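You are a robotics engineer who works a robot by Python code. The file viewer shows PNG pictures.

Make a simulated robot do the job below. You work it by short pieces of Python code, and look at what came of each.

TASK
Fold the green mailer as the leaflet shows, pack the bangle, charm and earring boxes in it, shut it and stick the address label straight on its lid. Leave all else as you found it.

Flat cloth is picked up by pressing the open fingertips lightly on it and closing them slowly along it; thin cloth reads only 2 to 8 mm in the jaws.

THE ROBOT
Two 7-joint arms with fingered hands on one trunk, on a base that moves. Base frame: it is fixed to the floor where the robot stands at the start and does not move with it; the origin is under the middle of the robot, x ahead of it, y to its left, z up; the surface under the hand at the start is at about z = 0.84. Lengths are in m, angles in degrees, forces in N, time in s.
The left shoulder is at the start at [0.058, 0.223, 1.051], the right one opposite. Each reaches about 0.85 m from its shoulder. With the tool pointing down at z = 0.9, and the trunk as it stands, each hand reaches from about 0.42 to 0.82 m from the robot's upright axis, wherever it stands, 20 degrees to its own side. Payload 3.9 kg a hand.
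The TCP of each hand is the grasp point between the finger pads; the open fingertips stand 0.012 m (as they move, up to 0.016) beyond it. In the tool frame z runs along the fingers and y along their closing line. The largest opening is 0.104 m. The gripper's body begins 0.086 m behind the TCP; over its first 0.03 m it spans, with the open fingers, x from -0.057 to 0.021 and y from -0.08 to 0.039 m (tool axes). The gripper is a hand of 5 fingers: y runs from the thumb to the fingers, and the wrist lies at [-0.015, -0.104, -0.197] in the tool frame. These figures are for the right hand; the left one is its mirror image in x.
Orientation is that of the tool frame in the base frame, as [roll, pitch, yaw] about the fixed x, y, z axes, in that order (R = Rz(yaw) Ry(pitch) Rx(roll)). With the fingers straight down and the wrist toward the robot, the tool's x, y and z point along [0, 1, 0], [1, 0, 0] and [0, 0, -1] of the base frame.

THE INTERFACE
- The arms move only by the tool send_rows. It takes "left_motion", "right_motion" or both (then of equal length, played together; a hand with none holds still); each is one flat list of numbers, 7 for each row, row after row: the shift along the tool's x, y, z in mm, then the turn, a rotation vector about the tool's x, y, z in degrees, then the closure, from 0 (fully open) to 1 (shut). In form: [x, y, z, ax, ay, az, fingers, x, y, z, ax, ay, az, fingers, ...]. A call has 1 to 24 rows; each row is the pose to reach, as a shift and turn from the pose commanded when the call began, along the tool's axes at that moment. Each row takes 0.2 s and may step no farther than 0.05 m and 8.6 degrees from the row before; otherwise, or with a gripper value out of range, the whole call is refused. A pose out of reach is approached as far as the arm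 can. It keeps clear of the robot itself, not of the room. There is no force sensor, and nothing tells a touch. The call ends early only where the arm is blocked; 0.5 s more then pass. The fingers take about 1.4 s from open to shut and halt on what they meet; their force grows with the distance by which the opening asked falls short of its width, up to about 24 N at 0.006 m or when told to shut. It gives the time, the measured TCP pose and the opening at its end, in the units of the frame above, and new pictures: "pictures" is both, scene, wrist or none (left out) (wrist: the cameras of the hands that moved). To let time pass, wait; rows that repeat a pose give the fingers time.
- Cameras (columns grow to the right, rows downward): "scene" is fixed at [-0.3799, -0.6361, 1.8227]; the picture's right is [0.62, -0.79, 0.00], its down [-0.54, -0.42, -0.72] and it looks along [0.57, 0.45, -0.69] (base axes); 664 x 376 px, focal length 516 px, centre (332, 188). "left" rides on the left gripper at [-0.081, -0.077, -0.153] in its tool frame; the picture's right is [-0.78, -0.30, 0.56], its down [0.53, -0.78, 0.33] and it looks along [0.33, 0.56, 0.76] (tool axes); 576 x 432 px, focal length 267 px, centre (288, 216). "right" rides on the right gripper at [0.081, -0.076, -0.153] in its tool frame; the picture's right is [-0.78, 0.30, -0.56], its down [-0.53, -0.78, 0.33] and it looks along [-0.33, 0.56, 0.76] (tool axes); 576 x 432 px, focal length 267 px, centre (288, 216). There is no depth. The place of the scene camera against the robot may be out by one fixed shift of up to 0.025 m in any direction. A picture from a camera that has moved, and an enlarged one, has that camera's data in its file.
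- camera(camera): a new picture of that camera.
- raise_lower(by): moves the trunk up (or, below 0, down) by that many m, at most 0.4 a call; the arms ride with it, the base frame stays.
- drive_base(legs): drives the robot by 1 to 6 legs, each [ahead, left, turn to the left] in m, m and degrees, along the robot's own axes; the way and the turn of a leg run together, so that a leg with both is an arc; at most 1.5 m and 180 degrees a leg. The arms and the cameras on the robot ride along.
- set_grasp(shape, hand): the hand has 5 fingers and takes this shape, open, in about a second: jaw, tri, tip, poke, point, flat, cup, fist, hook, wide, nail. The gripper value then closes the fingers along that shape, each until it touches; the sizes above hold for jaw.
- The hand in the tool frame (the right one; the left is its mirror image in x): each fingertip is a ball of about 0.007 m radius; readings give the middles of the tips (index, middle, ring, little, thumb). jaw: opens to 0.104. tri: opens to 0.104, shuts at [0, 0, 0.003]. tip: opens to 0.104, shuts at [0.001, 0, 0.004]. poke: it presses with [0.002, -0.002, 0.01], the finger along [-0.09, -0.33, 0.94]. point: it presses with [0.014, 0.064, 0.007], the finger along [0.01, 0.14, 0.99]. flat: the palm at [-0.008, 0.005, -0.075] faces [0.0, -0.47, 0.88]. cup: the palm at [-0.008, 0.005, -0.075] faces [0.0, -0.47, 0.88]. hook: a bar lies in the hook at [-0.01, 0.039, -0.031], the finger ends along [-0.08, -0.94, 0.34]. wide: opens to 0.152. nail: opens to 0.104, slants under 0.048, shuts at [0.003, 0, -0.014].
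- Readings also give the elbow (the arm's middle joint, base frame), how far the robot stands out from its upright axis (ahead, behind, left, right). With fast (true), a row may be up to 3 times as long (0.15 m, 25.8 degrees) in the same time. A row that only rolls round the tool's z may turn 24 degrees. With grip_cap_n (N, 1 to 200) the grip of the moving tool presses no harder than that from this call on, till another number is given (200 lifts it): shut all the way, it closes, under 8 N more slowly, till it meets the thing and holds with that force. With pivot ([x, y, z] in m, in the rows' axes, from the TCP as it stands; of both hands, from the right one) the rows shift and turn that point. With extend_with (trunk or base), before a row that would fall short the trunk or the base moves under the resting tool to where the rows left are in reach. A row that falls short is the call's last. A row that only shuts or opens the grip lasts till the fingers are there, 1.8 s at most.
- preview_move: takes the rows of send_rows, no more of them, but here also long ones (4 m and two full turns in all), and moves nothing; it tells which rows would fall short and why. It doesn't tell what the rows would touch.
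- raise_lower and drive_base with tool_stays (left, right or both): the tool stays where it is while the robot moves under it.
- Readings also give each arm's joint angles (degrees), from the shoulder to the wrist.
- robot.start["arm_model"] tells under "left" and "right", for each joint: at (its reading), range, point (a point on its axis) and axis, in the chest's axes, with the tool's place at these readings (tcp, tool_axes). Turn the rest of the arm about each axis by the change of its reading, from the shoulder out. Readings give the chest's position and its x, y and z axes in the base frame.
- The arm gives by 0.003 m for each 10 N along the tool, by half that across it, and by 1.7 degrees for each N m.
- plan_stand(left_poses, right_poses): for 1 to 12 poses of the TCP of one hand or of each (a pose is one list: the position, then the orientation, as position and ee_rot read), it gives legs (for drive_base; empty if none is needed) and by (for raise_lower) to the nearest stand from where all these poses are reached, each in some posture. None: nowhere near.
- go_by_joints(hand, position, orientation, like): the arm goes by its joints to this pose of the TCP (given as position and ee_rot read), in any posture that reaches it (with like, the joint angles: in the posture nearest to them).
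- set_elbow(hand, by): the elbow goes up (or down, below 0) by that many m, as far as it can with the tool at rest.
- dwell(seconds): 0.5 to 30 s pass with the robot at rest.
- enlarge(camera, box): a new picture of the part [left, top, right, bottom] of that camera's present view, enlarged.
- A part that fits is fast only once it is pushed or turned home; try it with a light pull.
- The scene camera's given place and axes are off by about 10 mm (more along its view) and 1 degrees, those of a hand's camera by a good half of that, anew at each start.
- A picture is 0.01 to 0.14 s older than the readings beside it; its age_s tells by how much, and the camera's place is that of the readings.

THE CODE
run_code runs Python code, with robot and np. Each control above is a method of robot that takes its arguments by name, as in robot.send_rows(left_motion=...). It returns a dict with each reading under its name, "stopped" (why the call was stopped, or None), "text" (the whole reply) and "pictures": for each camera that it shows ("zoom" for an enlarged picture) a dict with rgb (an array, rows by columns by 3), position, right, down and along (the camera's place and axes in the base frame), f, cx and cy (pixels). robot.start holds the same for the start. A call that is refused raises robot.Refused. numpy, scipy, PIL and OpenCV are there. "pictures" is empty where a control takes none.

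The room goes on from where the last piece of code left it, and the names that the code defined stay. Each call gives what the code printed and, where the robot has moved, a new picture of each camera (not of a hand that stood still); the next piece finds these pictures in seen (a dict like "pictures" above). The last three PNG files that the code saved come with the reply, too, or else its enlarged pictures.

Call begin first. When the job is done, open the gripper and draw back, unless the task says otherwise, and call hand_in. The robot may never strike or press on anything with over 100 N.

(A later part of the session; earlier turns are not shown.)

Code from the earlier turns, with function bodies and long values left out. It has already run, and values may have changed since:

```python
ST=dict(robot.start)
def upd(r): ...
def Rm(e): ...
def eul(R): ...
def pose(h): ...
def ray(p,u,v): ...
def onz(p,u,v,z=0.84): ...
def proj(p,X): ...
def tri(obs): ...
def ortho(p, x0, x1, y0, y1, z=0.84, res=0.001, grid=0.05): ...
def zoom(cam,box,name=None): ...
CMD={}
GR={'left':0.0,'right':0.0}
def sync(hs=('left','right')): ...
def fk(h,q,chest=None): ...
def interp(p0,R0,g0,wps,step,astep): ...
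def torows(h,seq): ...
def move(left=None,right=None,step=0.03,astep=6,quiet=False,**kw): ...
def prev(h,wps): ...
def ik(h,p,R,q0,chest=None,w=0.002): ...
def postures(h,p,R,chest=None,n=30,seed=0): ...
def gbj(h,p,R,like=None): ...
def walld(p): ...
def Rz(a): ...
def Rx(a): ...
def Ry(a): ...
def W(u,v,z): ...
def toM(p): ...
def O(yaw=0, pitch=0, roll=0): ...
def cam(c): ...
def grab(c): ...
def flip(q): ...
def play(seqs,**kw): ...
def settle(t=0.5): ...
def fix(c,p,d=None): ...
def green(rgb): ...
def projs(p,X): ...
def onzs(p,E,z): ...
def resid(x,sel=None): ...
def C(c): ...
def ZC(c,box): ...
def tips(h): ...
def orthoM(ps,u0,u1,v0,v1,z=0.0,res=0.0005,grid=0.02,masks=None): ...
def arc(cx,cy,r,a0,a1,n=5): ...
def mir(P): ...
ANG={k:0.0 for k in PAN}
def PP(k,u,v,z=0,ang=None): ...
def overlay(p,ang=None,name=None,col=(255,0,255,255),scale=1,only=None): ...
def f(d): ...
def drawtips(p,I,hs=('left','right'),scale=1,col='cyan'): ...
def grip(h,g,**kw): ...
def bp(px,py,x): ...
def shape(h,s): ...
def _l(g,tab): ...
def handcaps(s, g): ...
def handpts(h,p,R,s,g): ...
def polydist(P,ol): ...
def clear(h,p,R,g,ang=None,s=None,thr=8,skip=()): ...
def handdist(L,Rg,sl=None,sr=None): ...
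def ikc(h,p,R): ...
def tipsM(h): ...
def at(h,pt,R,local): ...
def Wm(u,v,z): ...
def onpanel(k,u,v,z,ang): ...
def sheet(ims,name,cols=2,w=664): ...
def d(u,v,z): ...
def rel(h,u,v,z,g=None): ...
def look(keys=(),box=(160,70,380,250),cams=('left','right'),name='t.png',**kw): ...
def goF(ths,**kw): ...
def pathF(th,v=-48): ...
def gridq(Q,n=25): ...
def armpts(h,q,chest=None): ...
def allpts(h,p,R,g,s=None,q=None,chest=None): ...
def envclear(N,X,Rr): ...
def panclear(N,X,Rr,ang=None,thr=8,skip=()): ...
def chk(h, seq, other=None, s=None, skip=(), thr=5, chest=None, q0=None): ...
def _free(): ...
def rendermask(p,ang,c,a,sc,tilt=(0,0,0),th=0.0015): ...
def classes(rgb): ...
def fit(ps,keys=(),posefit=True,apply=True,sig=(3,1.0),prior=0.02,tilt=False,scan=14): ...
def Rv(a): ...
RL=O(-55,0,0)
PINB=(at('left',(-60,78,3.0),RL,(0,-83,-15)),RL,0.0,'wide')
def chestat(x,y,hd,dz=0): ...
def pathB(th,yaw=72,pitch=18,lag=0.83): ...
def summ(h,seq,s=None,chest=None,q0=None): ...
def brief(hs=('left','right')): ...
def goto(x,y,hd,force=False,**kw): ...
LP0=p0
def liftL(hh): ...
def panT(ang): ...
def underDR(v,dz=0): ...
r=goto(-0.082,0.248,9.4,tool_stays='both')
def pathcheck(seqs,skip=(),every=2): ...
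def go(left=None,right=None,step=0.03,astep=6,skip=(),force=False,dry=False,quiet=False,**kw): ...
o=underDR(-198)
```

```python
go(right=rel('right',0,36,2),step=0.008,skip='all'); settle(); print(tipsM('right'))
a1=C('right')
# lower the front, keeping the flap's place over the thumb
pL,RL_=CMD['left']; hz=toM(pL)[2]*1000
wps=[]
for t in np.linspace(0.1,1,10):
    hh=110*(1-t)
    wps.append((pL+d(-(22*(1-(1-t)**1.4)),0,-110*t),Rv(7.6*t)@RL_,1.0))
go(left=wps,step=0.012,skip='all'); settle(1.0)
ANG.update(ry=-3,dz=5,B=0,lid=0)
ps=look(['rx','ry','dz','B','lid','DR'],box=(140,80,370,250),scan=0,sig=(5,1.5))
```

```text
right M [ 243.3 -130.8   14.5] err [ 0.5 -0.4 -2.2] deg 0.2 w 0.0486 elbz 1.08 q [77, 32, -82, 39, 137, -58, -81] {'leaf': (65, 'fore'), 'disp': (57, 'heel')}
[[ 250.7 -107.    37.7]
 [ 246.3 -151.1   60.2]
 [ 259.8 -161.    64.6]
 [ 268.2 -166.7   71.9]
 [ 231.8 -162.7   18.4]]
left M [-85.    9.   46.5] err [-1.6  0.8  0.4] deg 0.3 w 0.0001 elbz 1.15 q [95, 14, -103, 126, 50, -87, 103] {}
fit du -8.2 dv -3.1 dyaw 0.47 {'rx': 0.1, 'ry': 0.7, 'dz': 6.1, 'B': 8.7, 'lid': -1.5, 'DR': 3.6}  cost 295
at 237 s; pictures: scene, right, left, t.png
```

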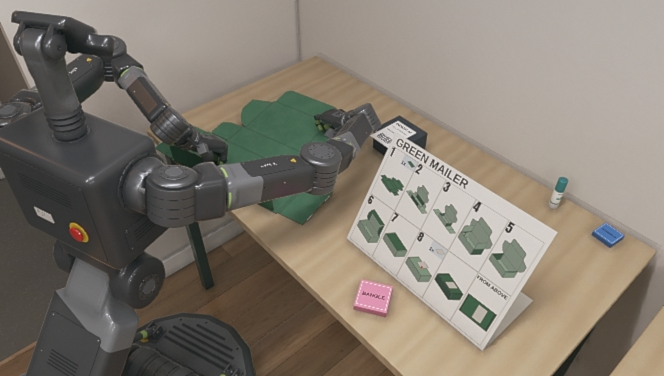

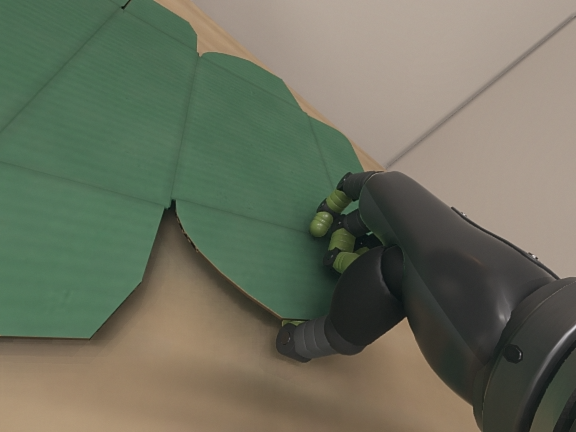

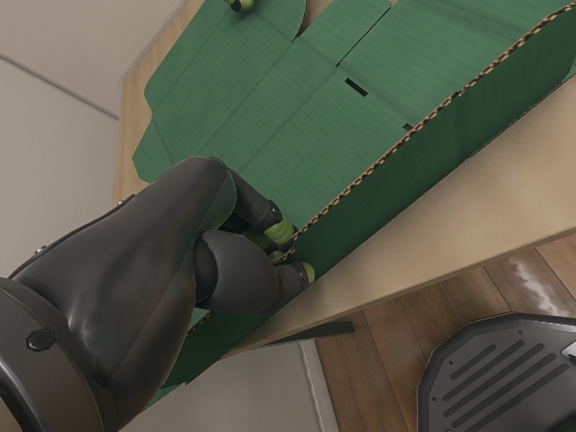

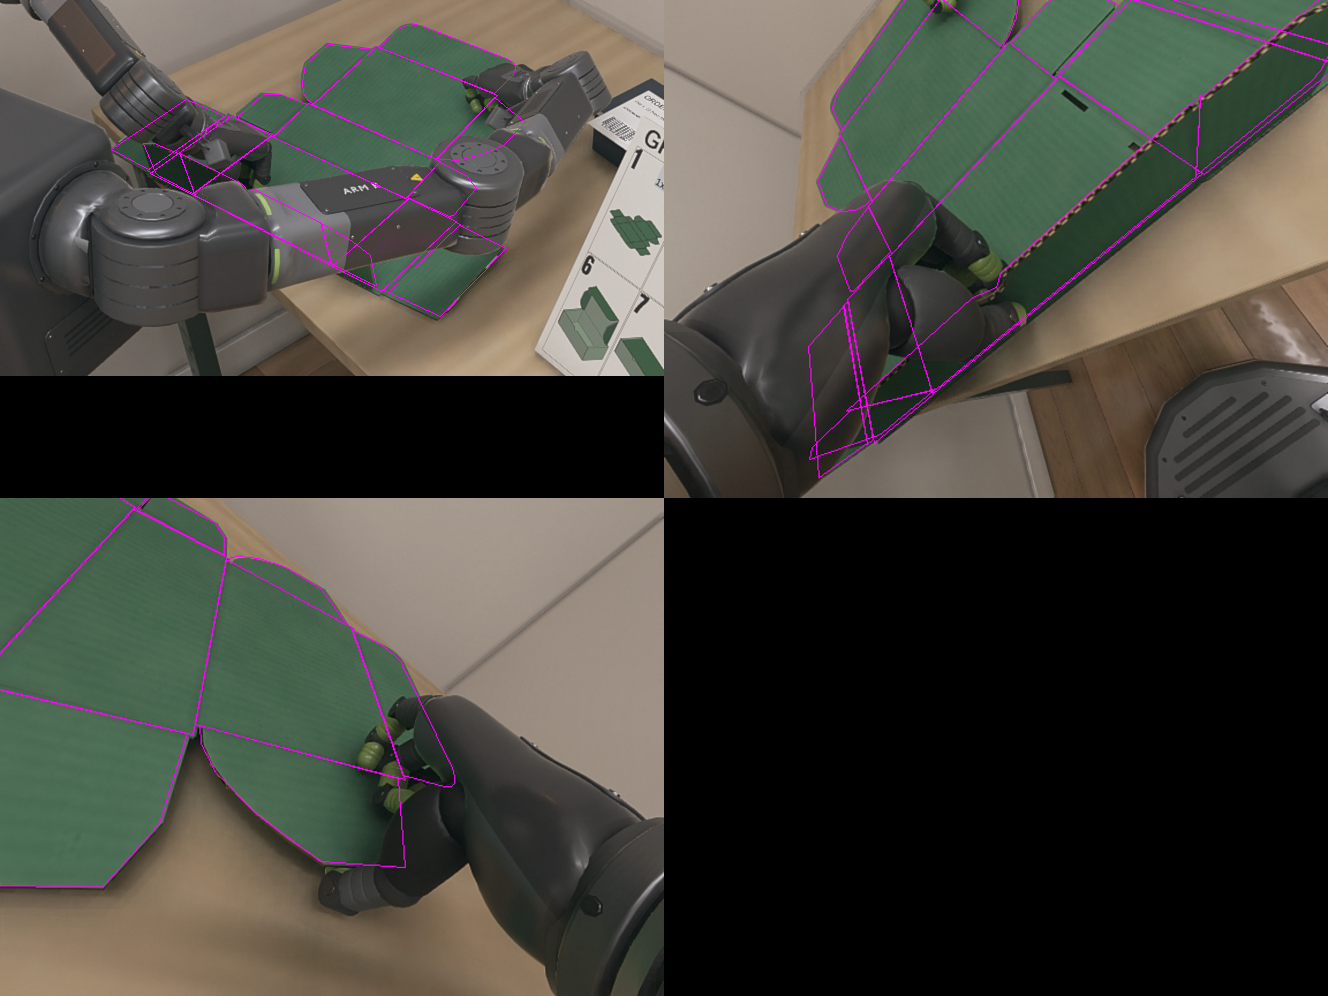

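```python
go(left=rel('left',0,0,-5),skip='all',quiet=True)
grip('left',0.55); settle()
ANG.update(rx=0,ry=0,dz=0,B=9,lid=0,DR=4)
go(left=rel('left',0,0,80),step=0.02,skip='all'); settle()
ps=look(['rx','ry','dz','B','lid','DR','F'],box=(140,80,370,250),scan=4)
RL=O(-55,0,0); PINB=(at('left',(-61,78,3.0),RL,(0,-83,-15)),RL,0.0,'wide')
chk('left',[('hi',PINB[0]+d(0,0,120),RL,0,None),('pin',PINB[0],RL,0,None)],s='wide',skip=('base',),thr=12)
```

```text
left M [-76.4  13.4 121. ] err [-1.3  1.5 -0.1] deg 0.2 w 0.047 elbz 1.20 q [102, 15, -94, 127, 61, -90, 100] {}
fit du 0.7 dv 1.2 dyaw -0.19 {'rx': -1.3, 'ry': -0.3, 'dz': 6.8, 'B': 2.2, 'lid': 2.6, 'DR': 7.7, 'F': 89.1}  cost 286
hi [-13, 10, 108] {} {'wall': (45, 'elbow')} other (162, 'ix2', 'cam') q [95, 28, -93, 114, 72, -54, 32] 
pin [-13, 10, -12] {'F': ('th2', 7, 'in'), 'B': ('f42', 5, 'in')} {'table': (-5, 'f22'), 'wall': (52, 'elbow')} other (187, 'f42', 'ix2') q [81, 26, -100, 109, 55, -47, 34]
at 242 s; pictures: scene, left, t.png
```

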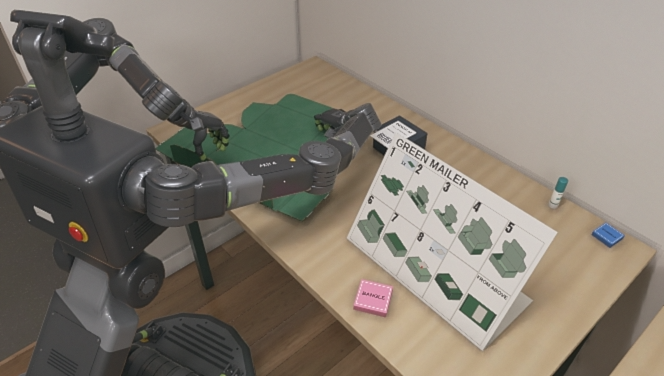

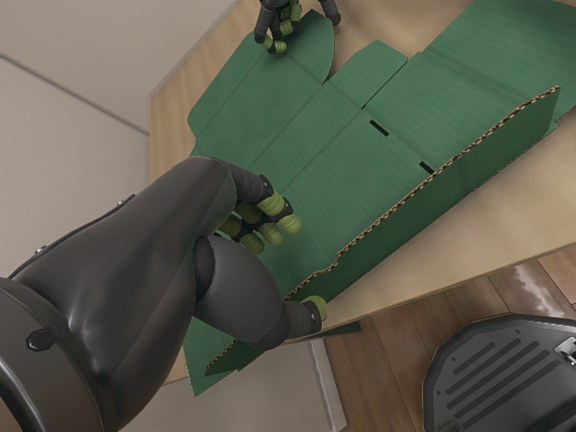

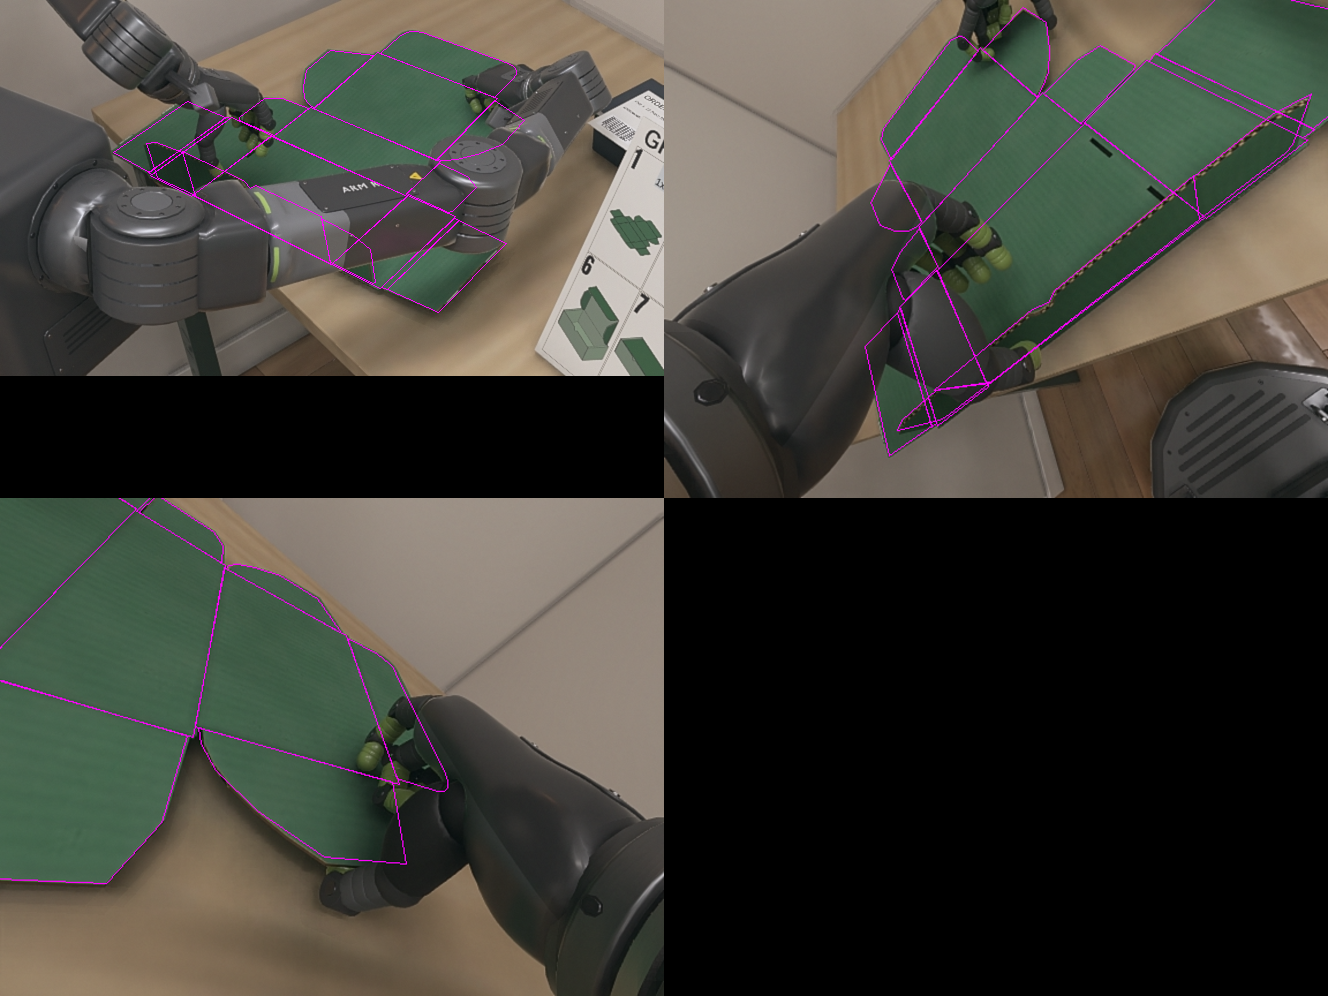

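```python
go(left=(Wm(-20,10,135),O(-25,0,0),0.3),quiet=True)
shape('left','wide')
go(left=(PINB[0]+d(0,0,110),RL,0))
go(left=(PINB[0]+d(0,0,25),RL,0),step=0.015,quiet=True)
go(left=(PINB[0],RL,0),step=0.005,skip='all'); settle(); print(tipsM('left'))
ANG.update(rx=0,ry=0,dz=0,B=7,lid=2,DR=5)
ps=look(['B','lid','DR'],box=(140,80,370,250),scan=4); print(tipsM('right'),CMD['right'][0]-pose('right')[0])
```

```text
left M [-14.1  10.6  97.8] err [-0.7  0.6 -0.2] deg 0.3 w 0.1518 elbz 1.17 q [97, 27, -97, 114, 71, -51, 33] {'wall': (46, 'elbow')}
left M [-11.9  10.5  -8.7] err [1.5 0.5 3.3] deg 0.7 w 0.1519 elbz 1.10 q [84, 26, -102, 109, 55, -45, 36] {'wall': (53, 'elbow')}
[[ 30.7 -60.    6.8]
 [ 45.4 -51.8   6.1]
 [ 58.1 -41.2   9. ]
 [ 70.4 -27.3  30. ]
 [-59.7  79.4   5.3]]
fit du 0.8 dv 0.2 dyaw -0.11 {'B': 5.6, 'lid': 2.8, 'DR': 9.2}  cost 494
[[ 256.8 -104.8   37. ]
 [ 252.5 -148.9   59.5]
 [ 265.9 -158.8   63.9]
 [ 274.4 -164.5   71.2]
 [ 238.8 -161.3   18.4]] [-0.0003 -0.0008  0.0025]
at 249 s; pictures: scene, left, t.png
```

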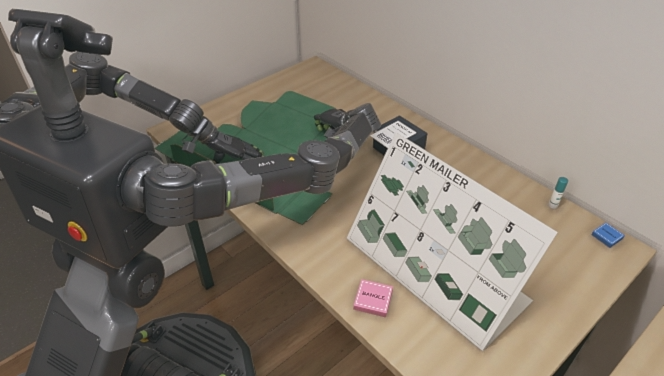

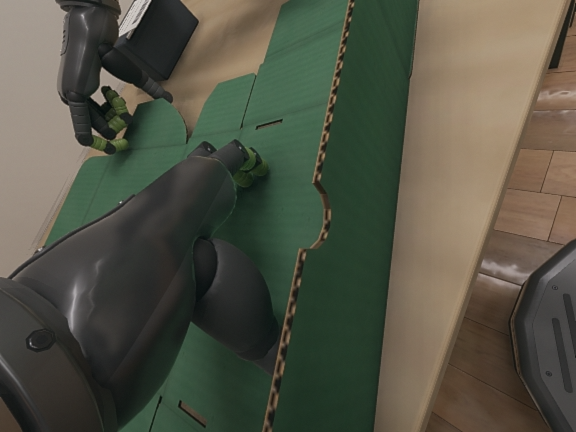

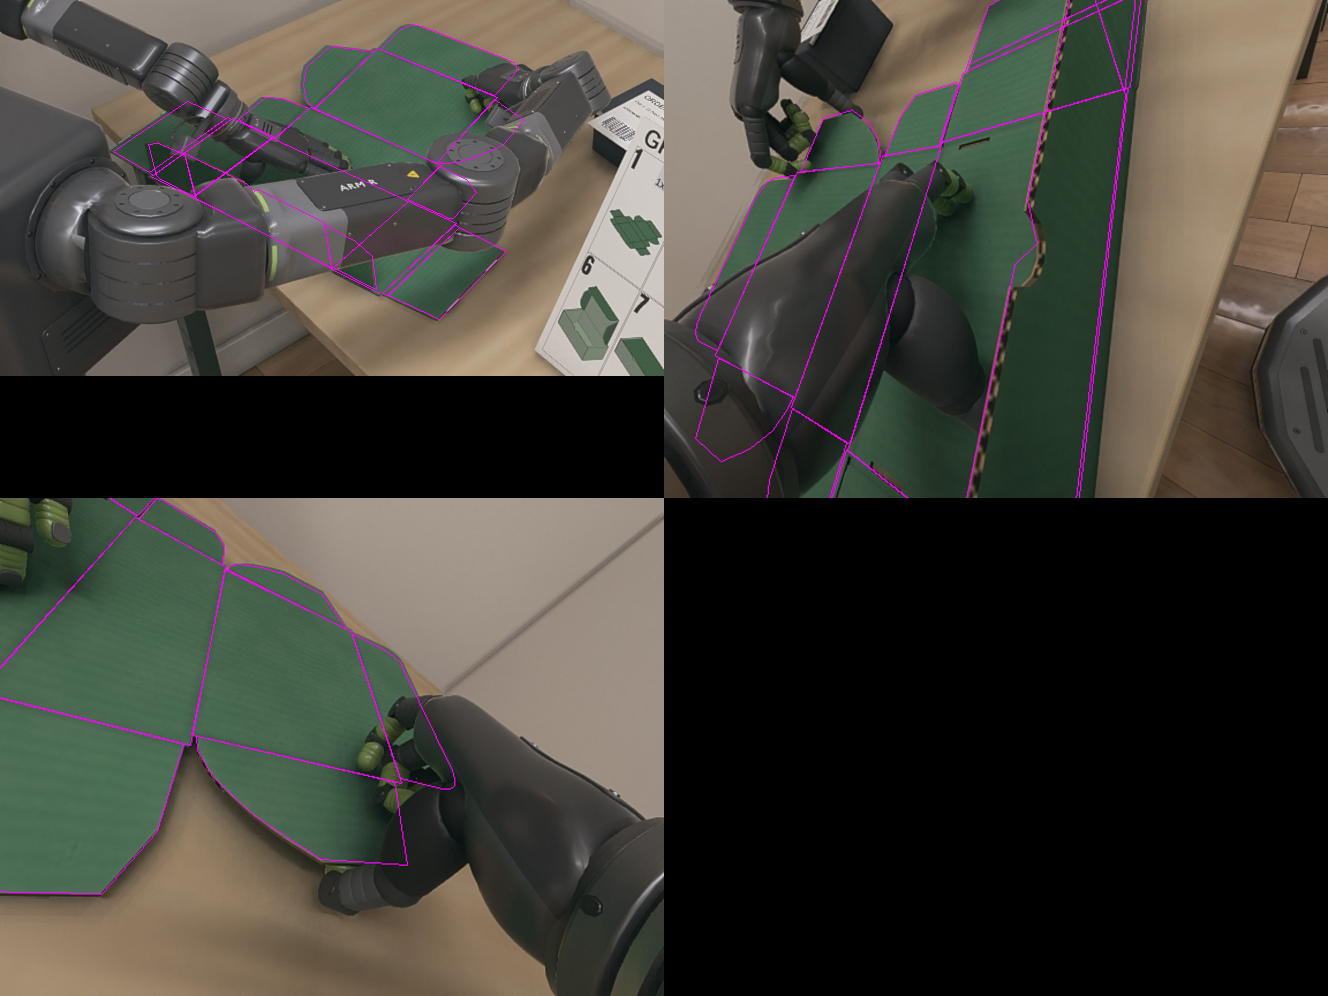

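```python
def pathB(th,lid,dr,yaw=72,pitch=18,lag=0.83,uu=240,vv=-162):
    A=dict(ANG,B=th,lid=lid,DR=dr)
    pt=onpanel('DR',uu,vv,-8.5,A)
    R=Rv((th+lid-8)*lag)@O(yaw,pitch,0)
    return at('right',pt,R,(0,-30,-14))+d(0,0,2.5),R,0.55,A
print(toM(pathB(5.6,2.8,9)[0]),toM(CMD['right'][0]))
go(right=[pathB(t,l,r) for t,l,r in ((8,4,11),(12,6,14),(16,8,17),(20,10,20),(25,12,22),(30,13,24))],step=0.01,skip='all'); settle()
ANG.update(B=30,lid=13,DR=24)
ps=look(['B','lid','DR'],box=(140,50,370,220),scan=8)
```

```text
[ 0.2489 -0.1314  0.0182] [ 0.2491 -0.1295  0.0167]
right M [ 209.3 -128.5  109.6] err [ 0.8  1.2 -0.9] deg 0.2 w 0.0473 elbz 1.10 q [76, 56, -80, 86, 128, -28, -82] {'leaf': (60, 'fore')}
fit du -0.7 dv 1.3 dyaw -0.25 {'B': 30.8, 'lid': 11.1, 'DR': 24.7}  cost 622
at 252 s; pictures: scene, right, t.png
```

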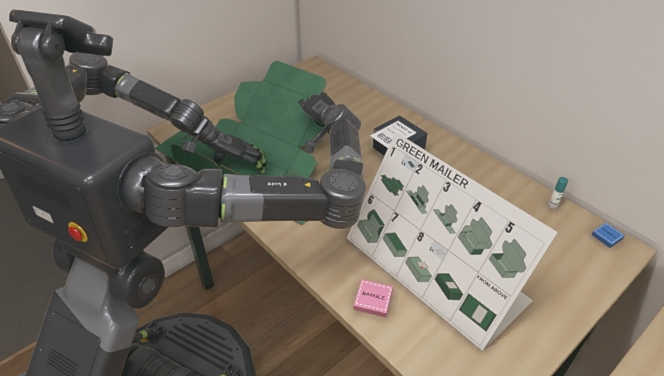

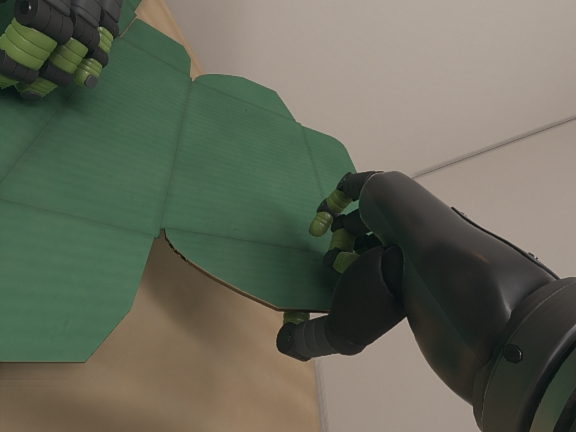

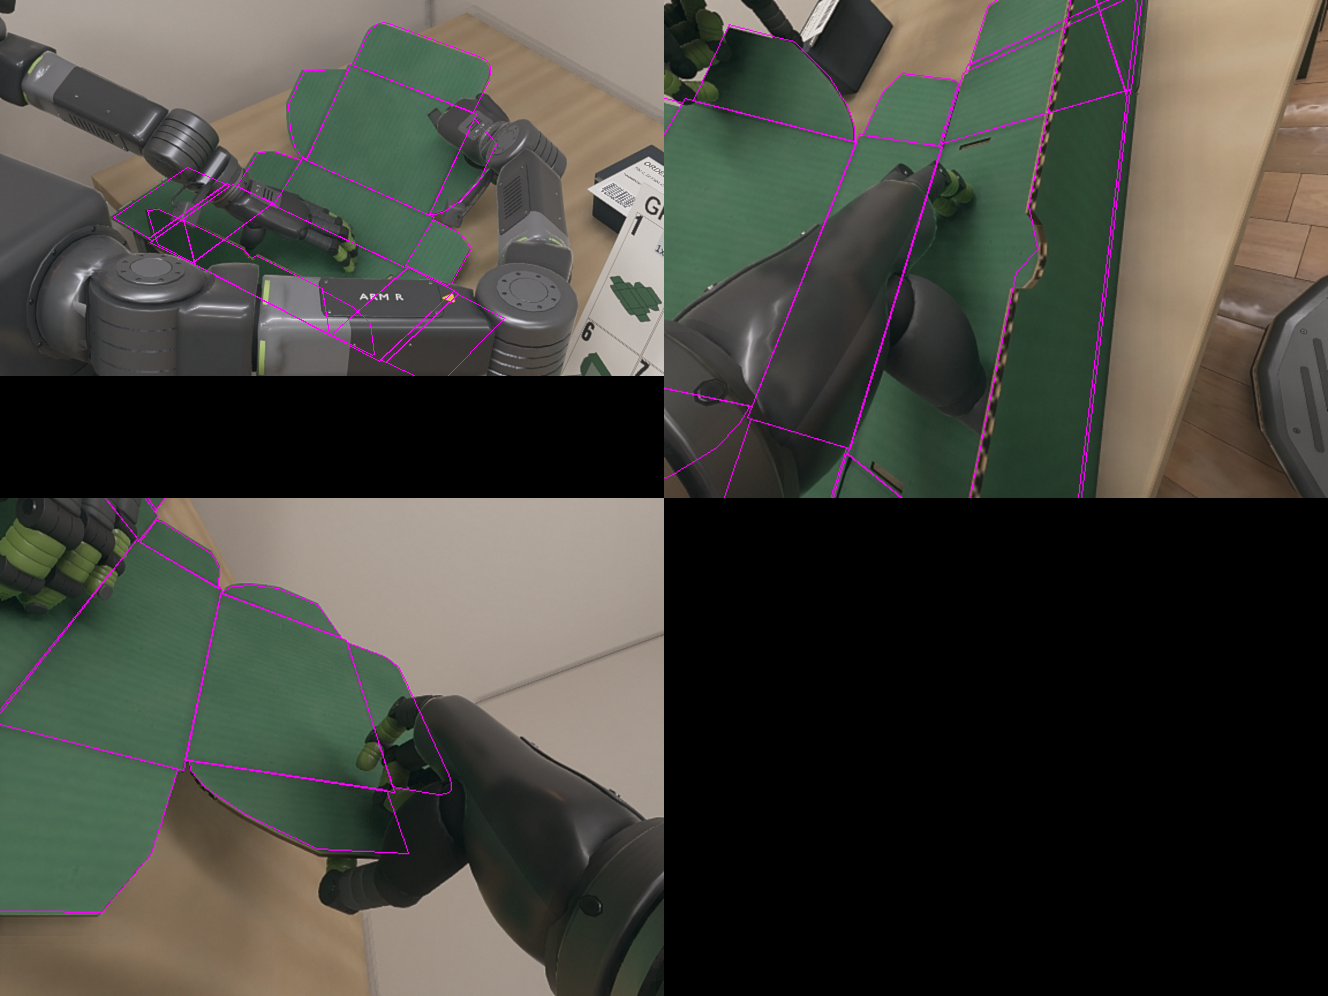

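```python
go(right=[pathB(t,12,26) for t in range(35,61,5)],step=0.012,skip='all'); settle()
ANG.update(B=60,lid=12,DR=26)
ps=look(['B','lid','DR'],box=(140,30,370,220),scan=8)
chk('right',[(t,*pathB(t,13,28)) for t in (70,80,90,97)],skip=('DR',),thr=15)
for t in (85,90,95,100): print(t,panclear(*allpts('left',*CMD['left'],0),dict(ANG,B=t),thr=10,skip=('base','F')))
```

```text
right M [ 138.2 -130.   159.6] err [ 0.8 -0.8 -1.6] deg 0.2 w 0.0475 elbz 1.10 q [66, 70, -74, 113, 122, -5, -95] {}
fit du 1.3 dv 0.9 dyaw -0.60 {'B': 59.0, 'lid': 10.2, 'DR': 31.0}  cost 762
70 [106, -129, 169] {} {} other (140, 'ix0', 'palm') q [50, 73, -60, 121, 113, 2, -97] 
80 [77, -129, 172] {} {} other (125, 'ix0', 'palm') q [46, 76, -63, 126, 92, 13, -85] 
90 [48, -129, 169] {} {} other (113, 'ix0', 'palm') q [41, 78, -65, 129, 83, 23, -88] 
97 [28, -129, 164] {} {} other (106, 'ix0', 'palm') q [37, 79, -68, 130, 77, 30, -92] 
85 {'B': ('f42', 1, 'in')}
90 {'B': ('f42', -1, 'in')}
95 {'B': ('f42', -2, 'in')}
100 {'B': ('f42', -4, 'in')}
at 256 s; pictures: scene, right, t.png
```

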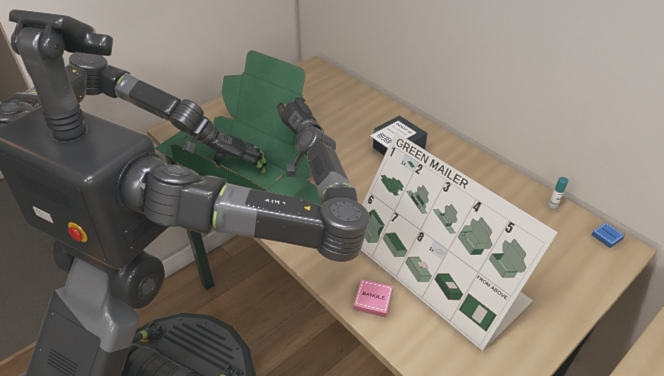

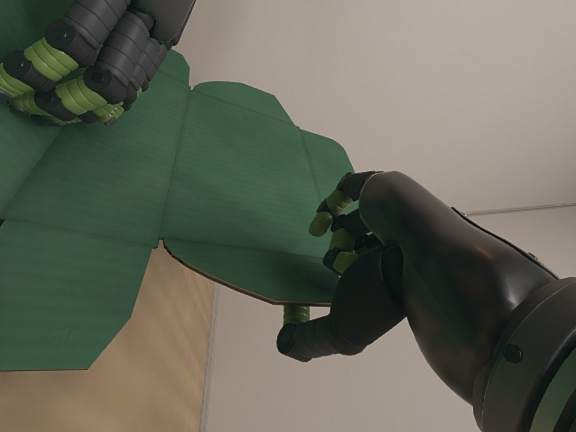

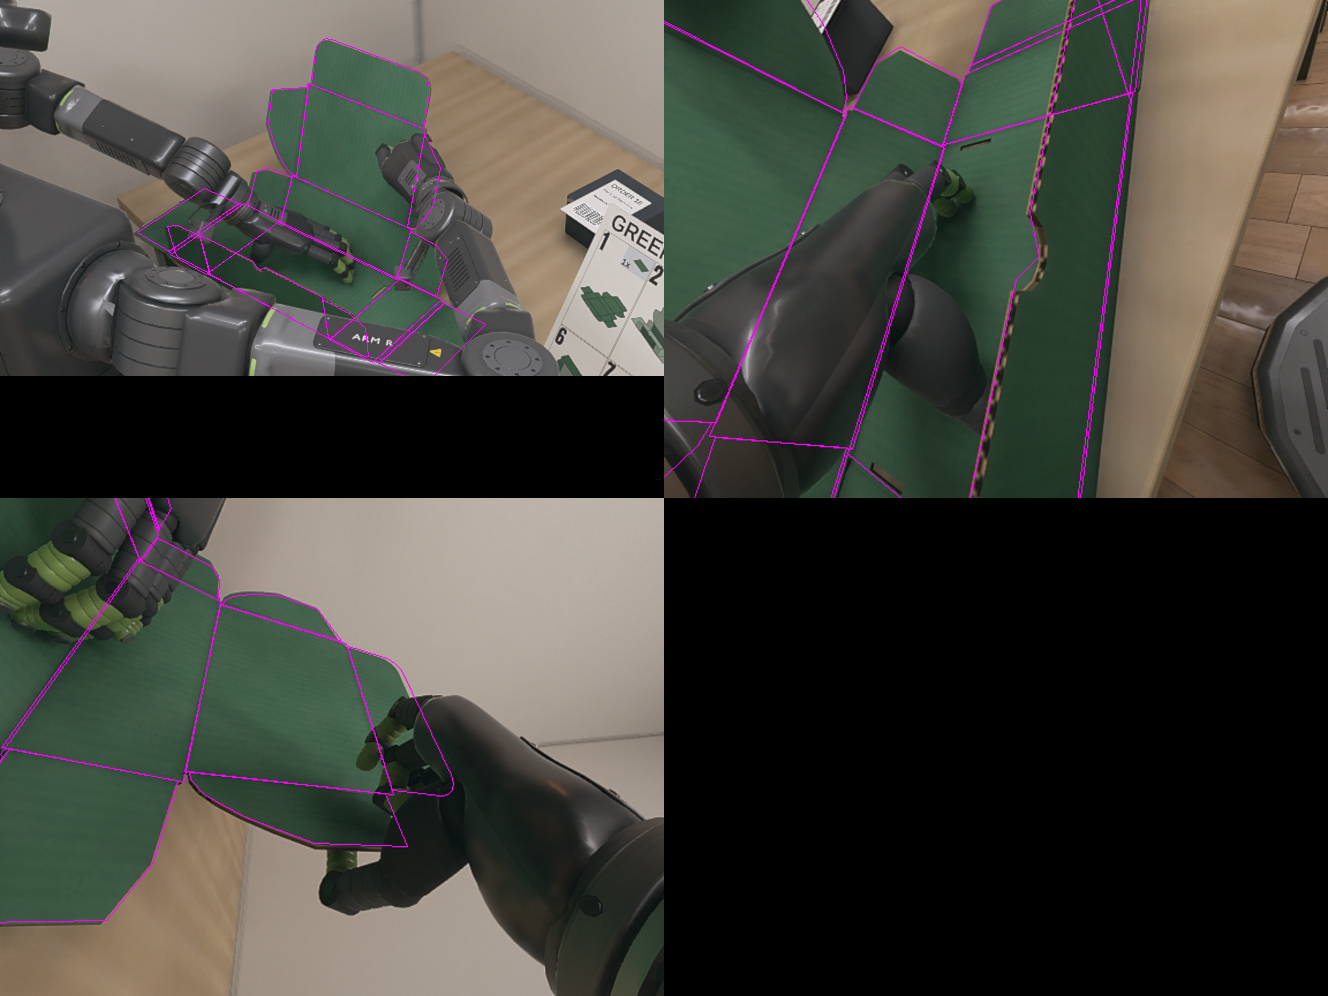

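```python
go(right=[pathB(t,11,32,vv=-160) for t in (63,67,71,75,79,83,87,90,93)],step=0.012,skip='all'); settle(1.0)
ANG.update(B=92,lid=11,DR=33)
ps=look(['B','lid','DR'],box=(120,20,370,220),scan=8); print(tipsM('left'))
```

```text
right M [  39.5 -125.4  166.6] err [-0.2  0.3 -0.9] deg 0.3 w 0.0472 elbz 1.07 q [25, 76, -49, 131, 80, 21, -89] {}
fit du -1.2 dv -2.5 dyaw 0.94 {'B': 92.3, 'lid': 4.9, 'DR': 41.0}  cost 966
[[ 28.4 -61.3   8.3]
 [ 42.7 -52.8   7. ]
 [ 55.8 -42.6  10.5]
 [ 66.6 -27.8  30.5]
 [-61.6  78.    7.3]]
at 259 s; pictures: scene, right, t.png
```

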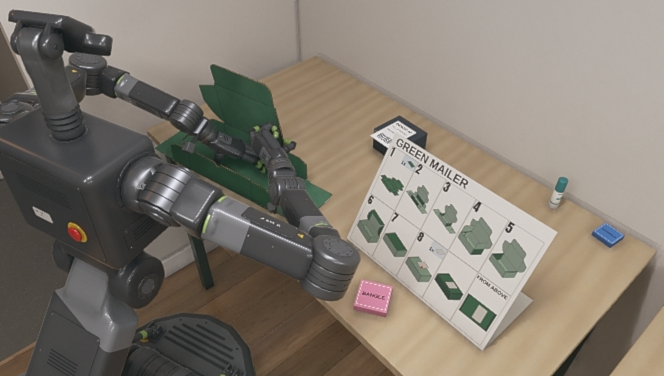

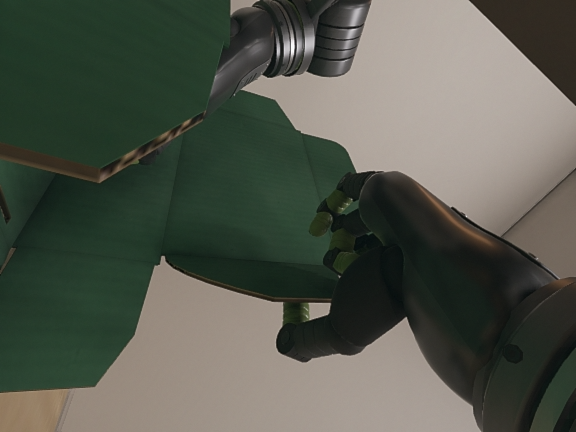

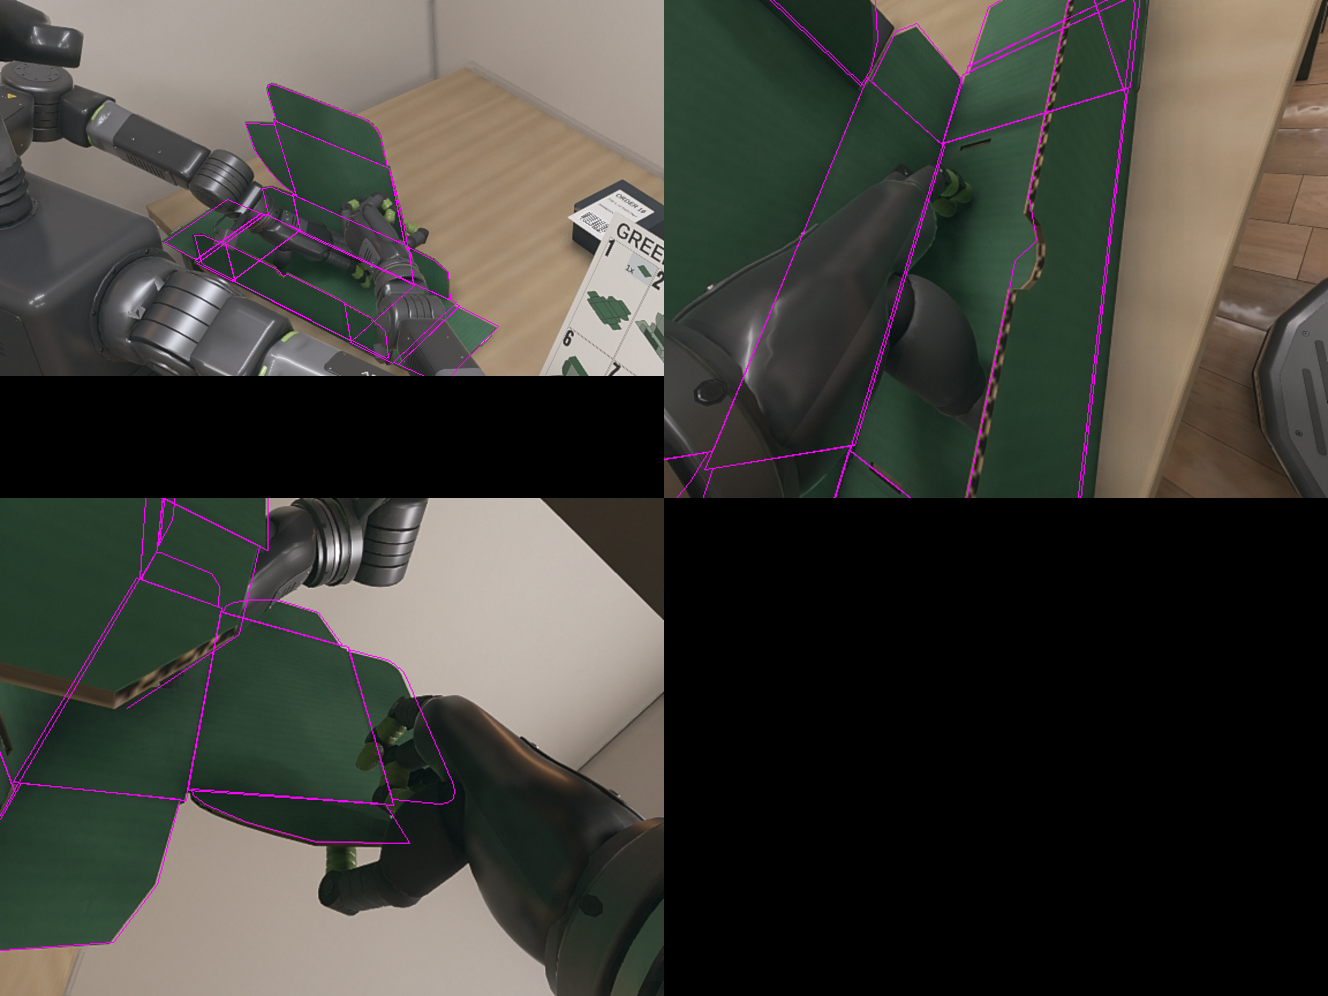

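```python
go(right=[pathB(t,l,r,vv=-161) for t,l,r in ((88,8,36),(83,7,32),(78,5,27),(73,4,22),(68,2,18),(63,0,14),(60,-1,11))],step=0.012,skip='all'); settle(1.0)
ANG.update(B=60,lid=-1,DR=12)
ps=look(['B','lid','DR'],box=(140,30,370,220),scan=8); print(clear('right',*pose('right'),0.55,thr=30))
```

```text
right M [ 170.3 -129.8  146.2] err [ 1.5  0.7 -1.3] deg 0.2 w 0.0479 elbz 1.04 q [52, 60, -49, 103, 102, -27, -72] {'leaf': (83, 'fore')}
fit du 1.3 dv 2.5 dyaw -0.87 {'B': 51.5, 'lid': 5.9, 'DR': 25.9}  cost 631
{'lid': ('ix2', 20, 'in'), 'DR': ('th2', 1, 'out')}
at 264 s; pictures: scene, right, t.png
```

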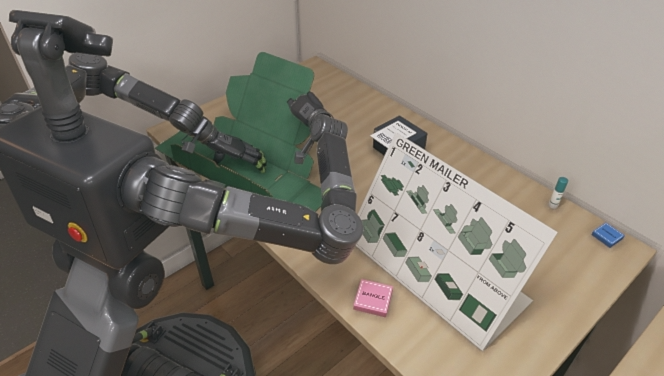

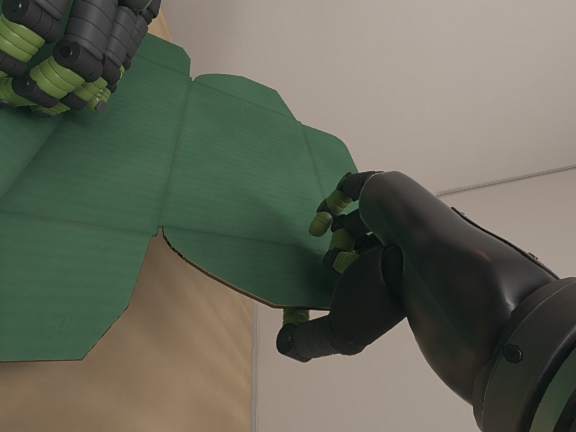

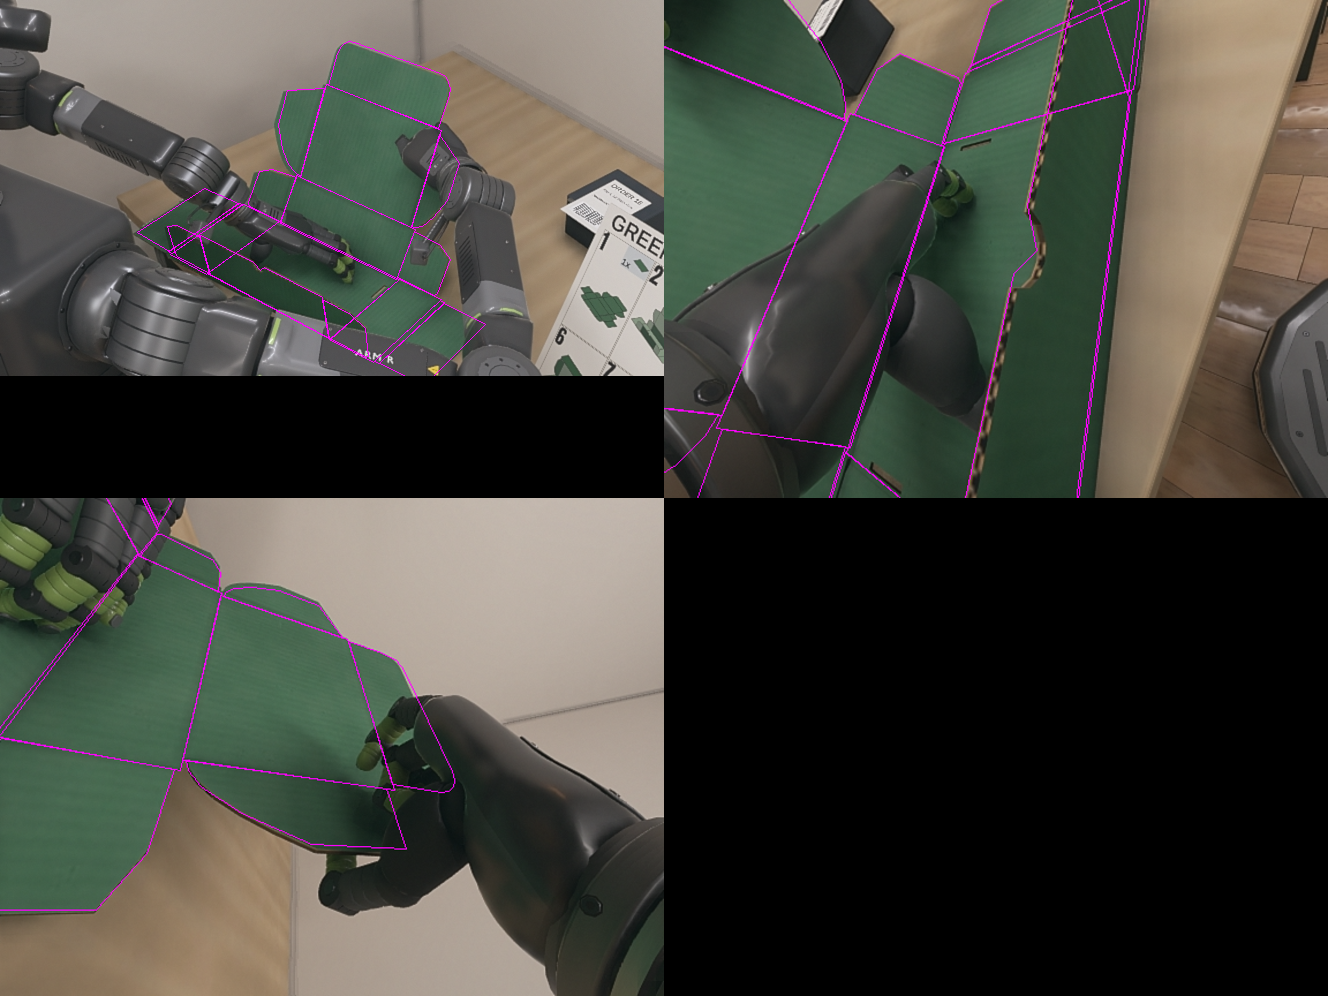

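```python
go(right=[pathB(t,l,r,vv=-161) for t,l,r in ((50,4,22),(48,2,18),(46,0,15))],step=0.008,skip='all'); settle(1.0)
ANG.update(B=48,lid=1,DR=18)
ps=look(['B','lid','DR'],box=(140,30,370,220),scan=8); print(clear('right',*pose('right'),0.55,thr=30))
```

```text
right M [ 199.4 -130.8  122.3] err [ 2.  -0.6 -2.8] deg 0.1 w 0.0479 elbz 1.04 q [58, 53, -51, 91, 104, -36, -68] {'leaf': (65, 'fore')}
fit du -0.5 dv -0.8 dyaw -0.11 {'B': 45.2, 'lid': 2.6, 'DR': 22.1}  cost 530
{'lid': ('ix2', 7, 'in'), 'DR': ('f31', -7, 'in')}
at 267 s; pictures: scene, right, t.png
```

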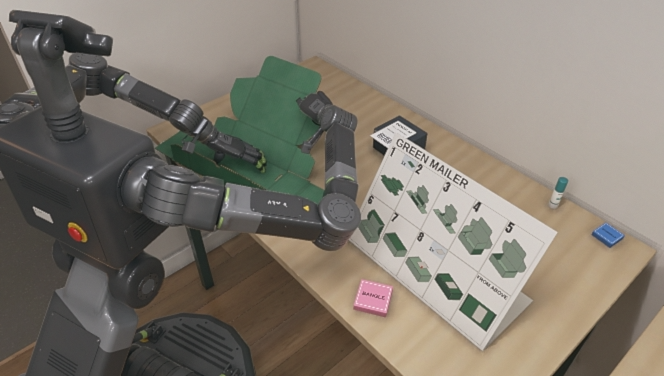

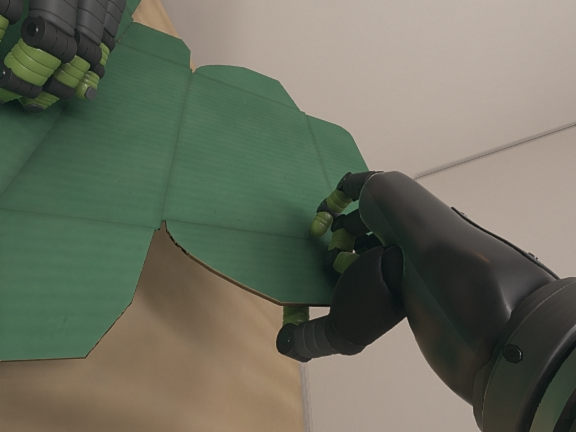

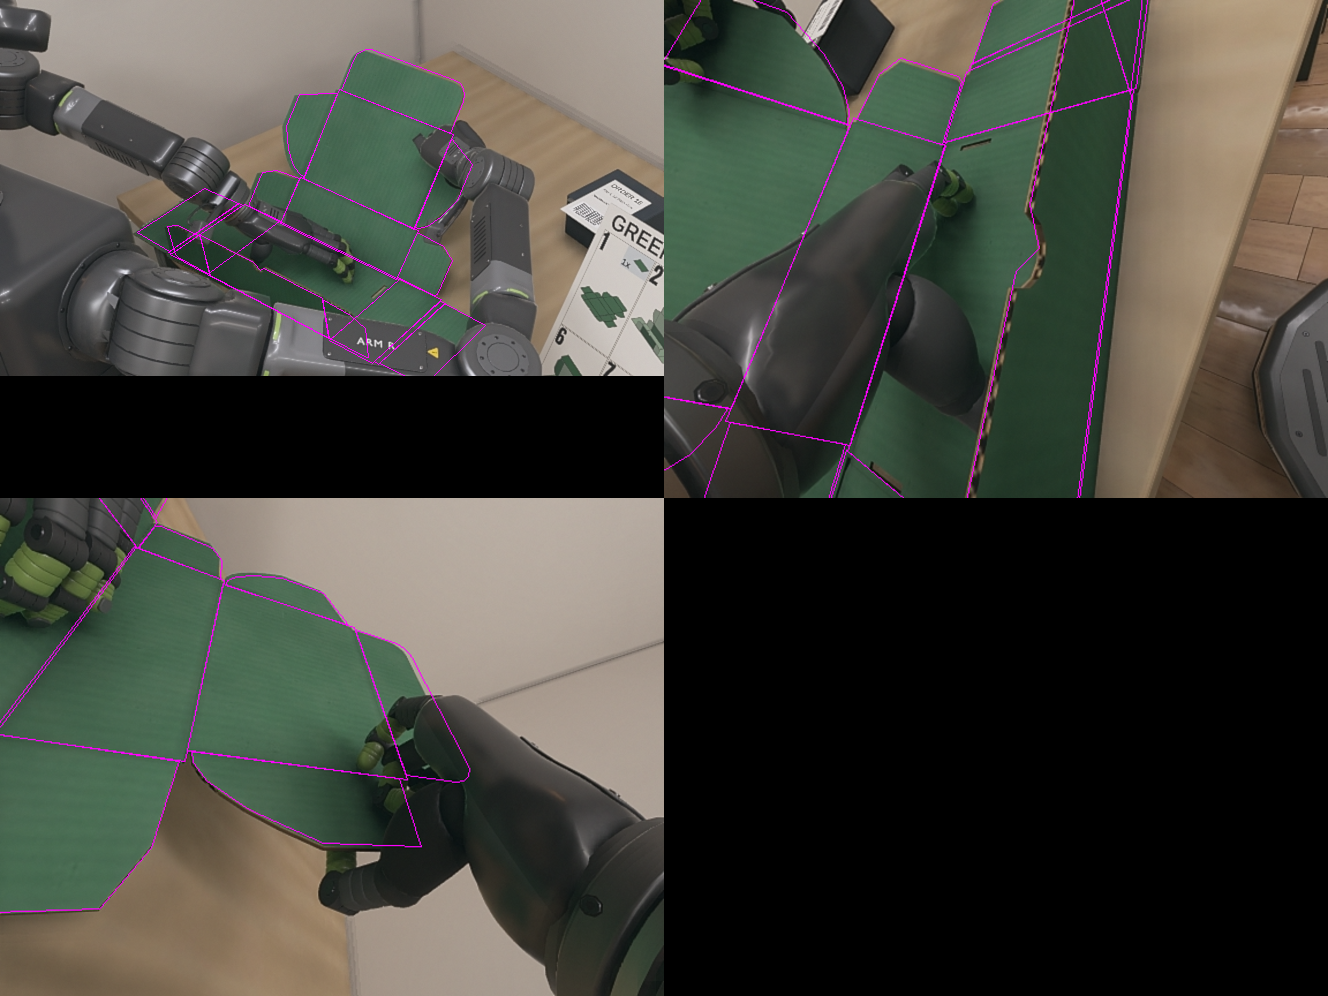

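```python
nrm=np.array([-np.sin(np.radians(48)),0,np.cos(np.radians(48))])
p0=CMD['right'][0].copy()
go(right=[(p0+d(*(nrm*3+[0,-8,0])),None,None),(p0+d(*(nrm*8+[0,-26,0])),None,None),(p0+d(*(nrm*30+[0,-32,0])),None,None),(p0+d(*(nrm*70+[0,-32,0])),None,None)],step=0.008,skip='all')
go(right=(Wm(20,-190,190),O(35,10,0),0.55)); settle(1.0)
ps=look(['B','lid','DR','tuck','DL','F'],box=(140,30,370,220),scan=8)
```

```text
right M [ 147.9 -161.3  169. ] err [ 1.7 -0.3 -2.9] deg 0.2 w 0.0479 elbz 1.07 q [56, 65, -46, 104, 106, -37, -62] {'leaf': (87, 'wrist')}
right M [  20.5 -190.1  189.2] err [ 0.5 -0.1 -0.8] deg 0.3 w 0.0479 elbz 1.13 q [70, 78, -51, 131, 77, -62, 27] {}
fit du -2.1 dv -0.8 dyaw 0.96 {'B': 40.2, 'lid': 8.4, 'DR': 27.1, 'tuck': -7.0, 'DL': 4.8, 'F': 91.4}  cost 296
at 274 s; pictures: scene, right, t.png
```

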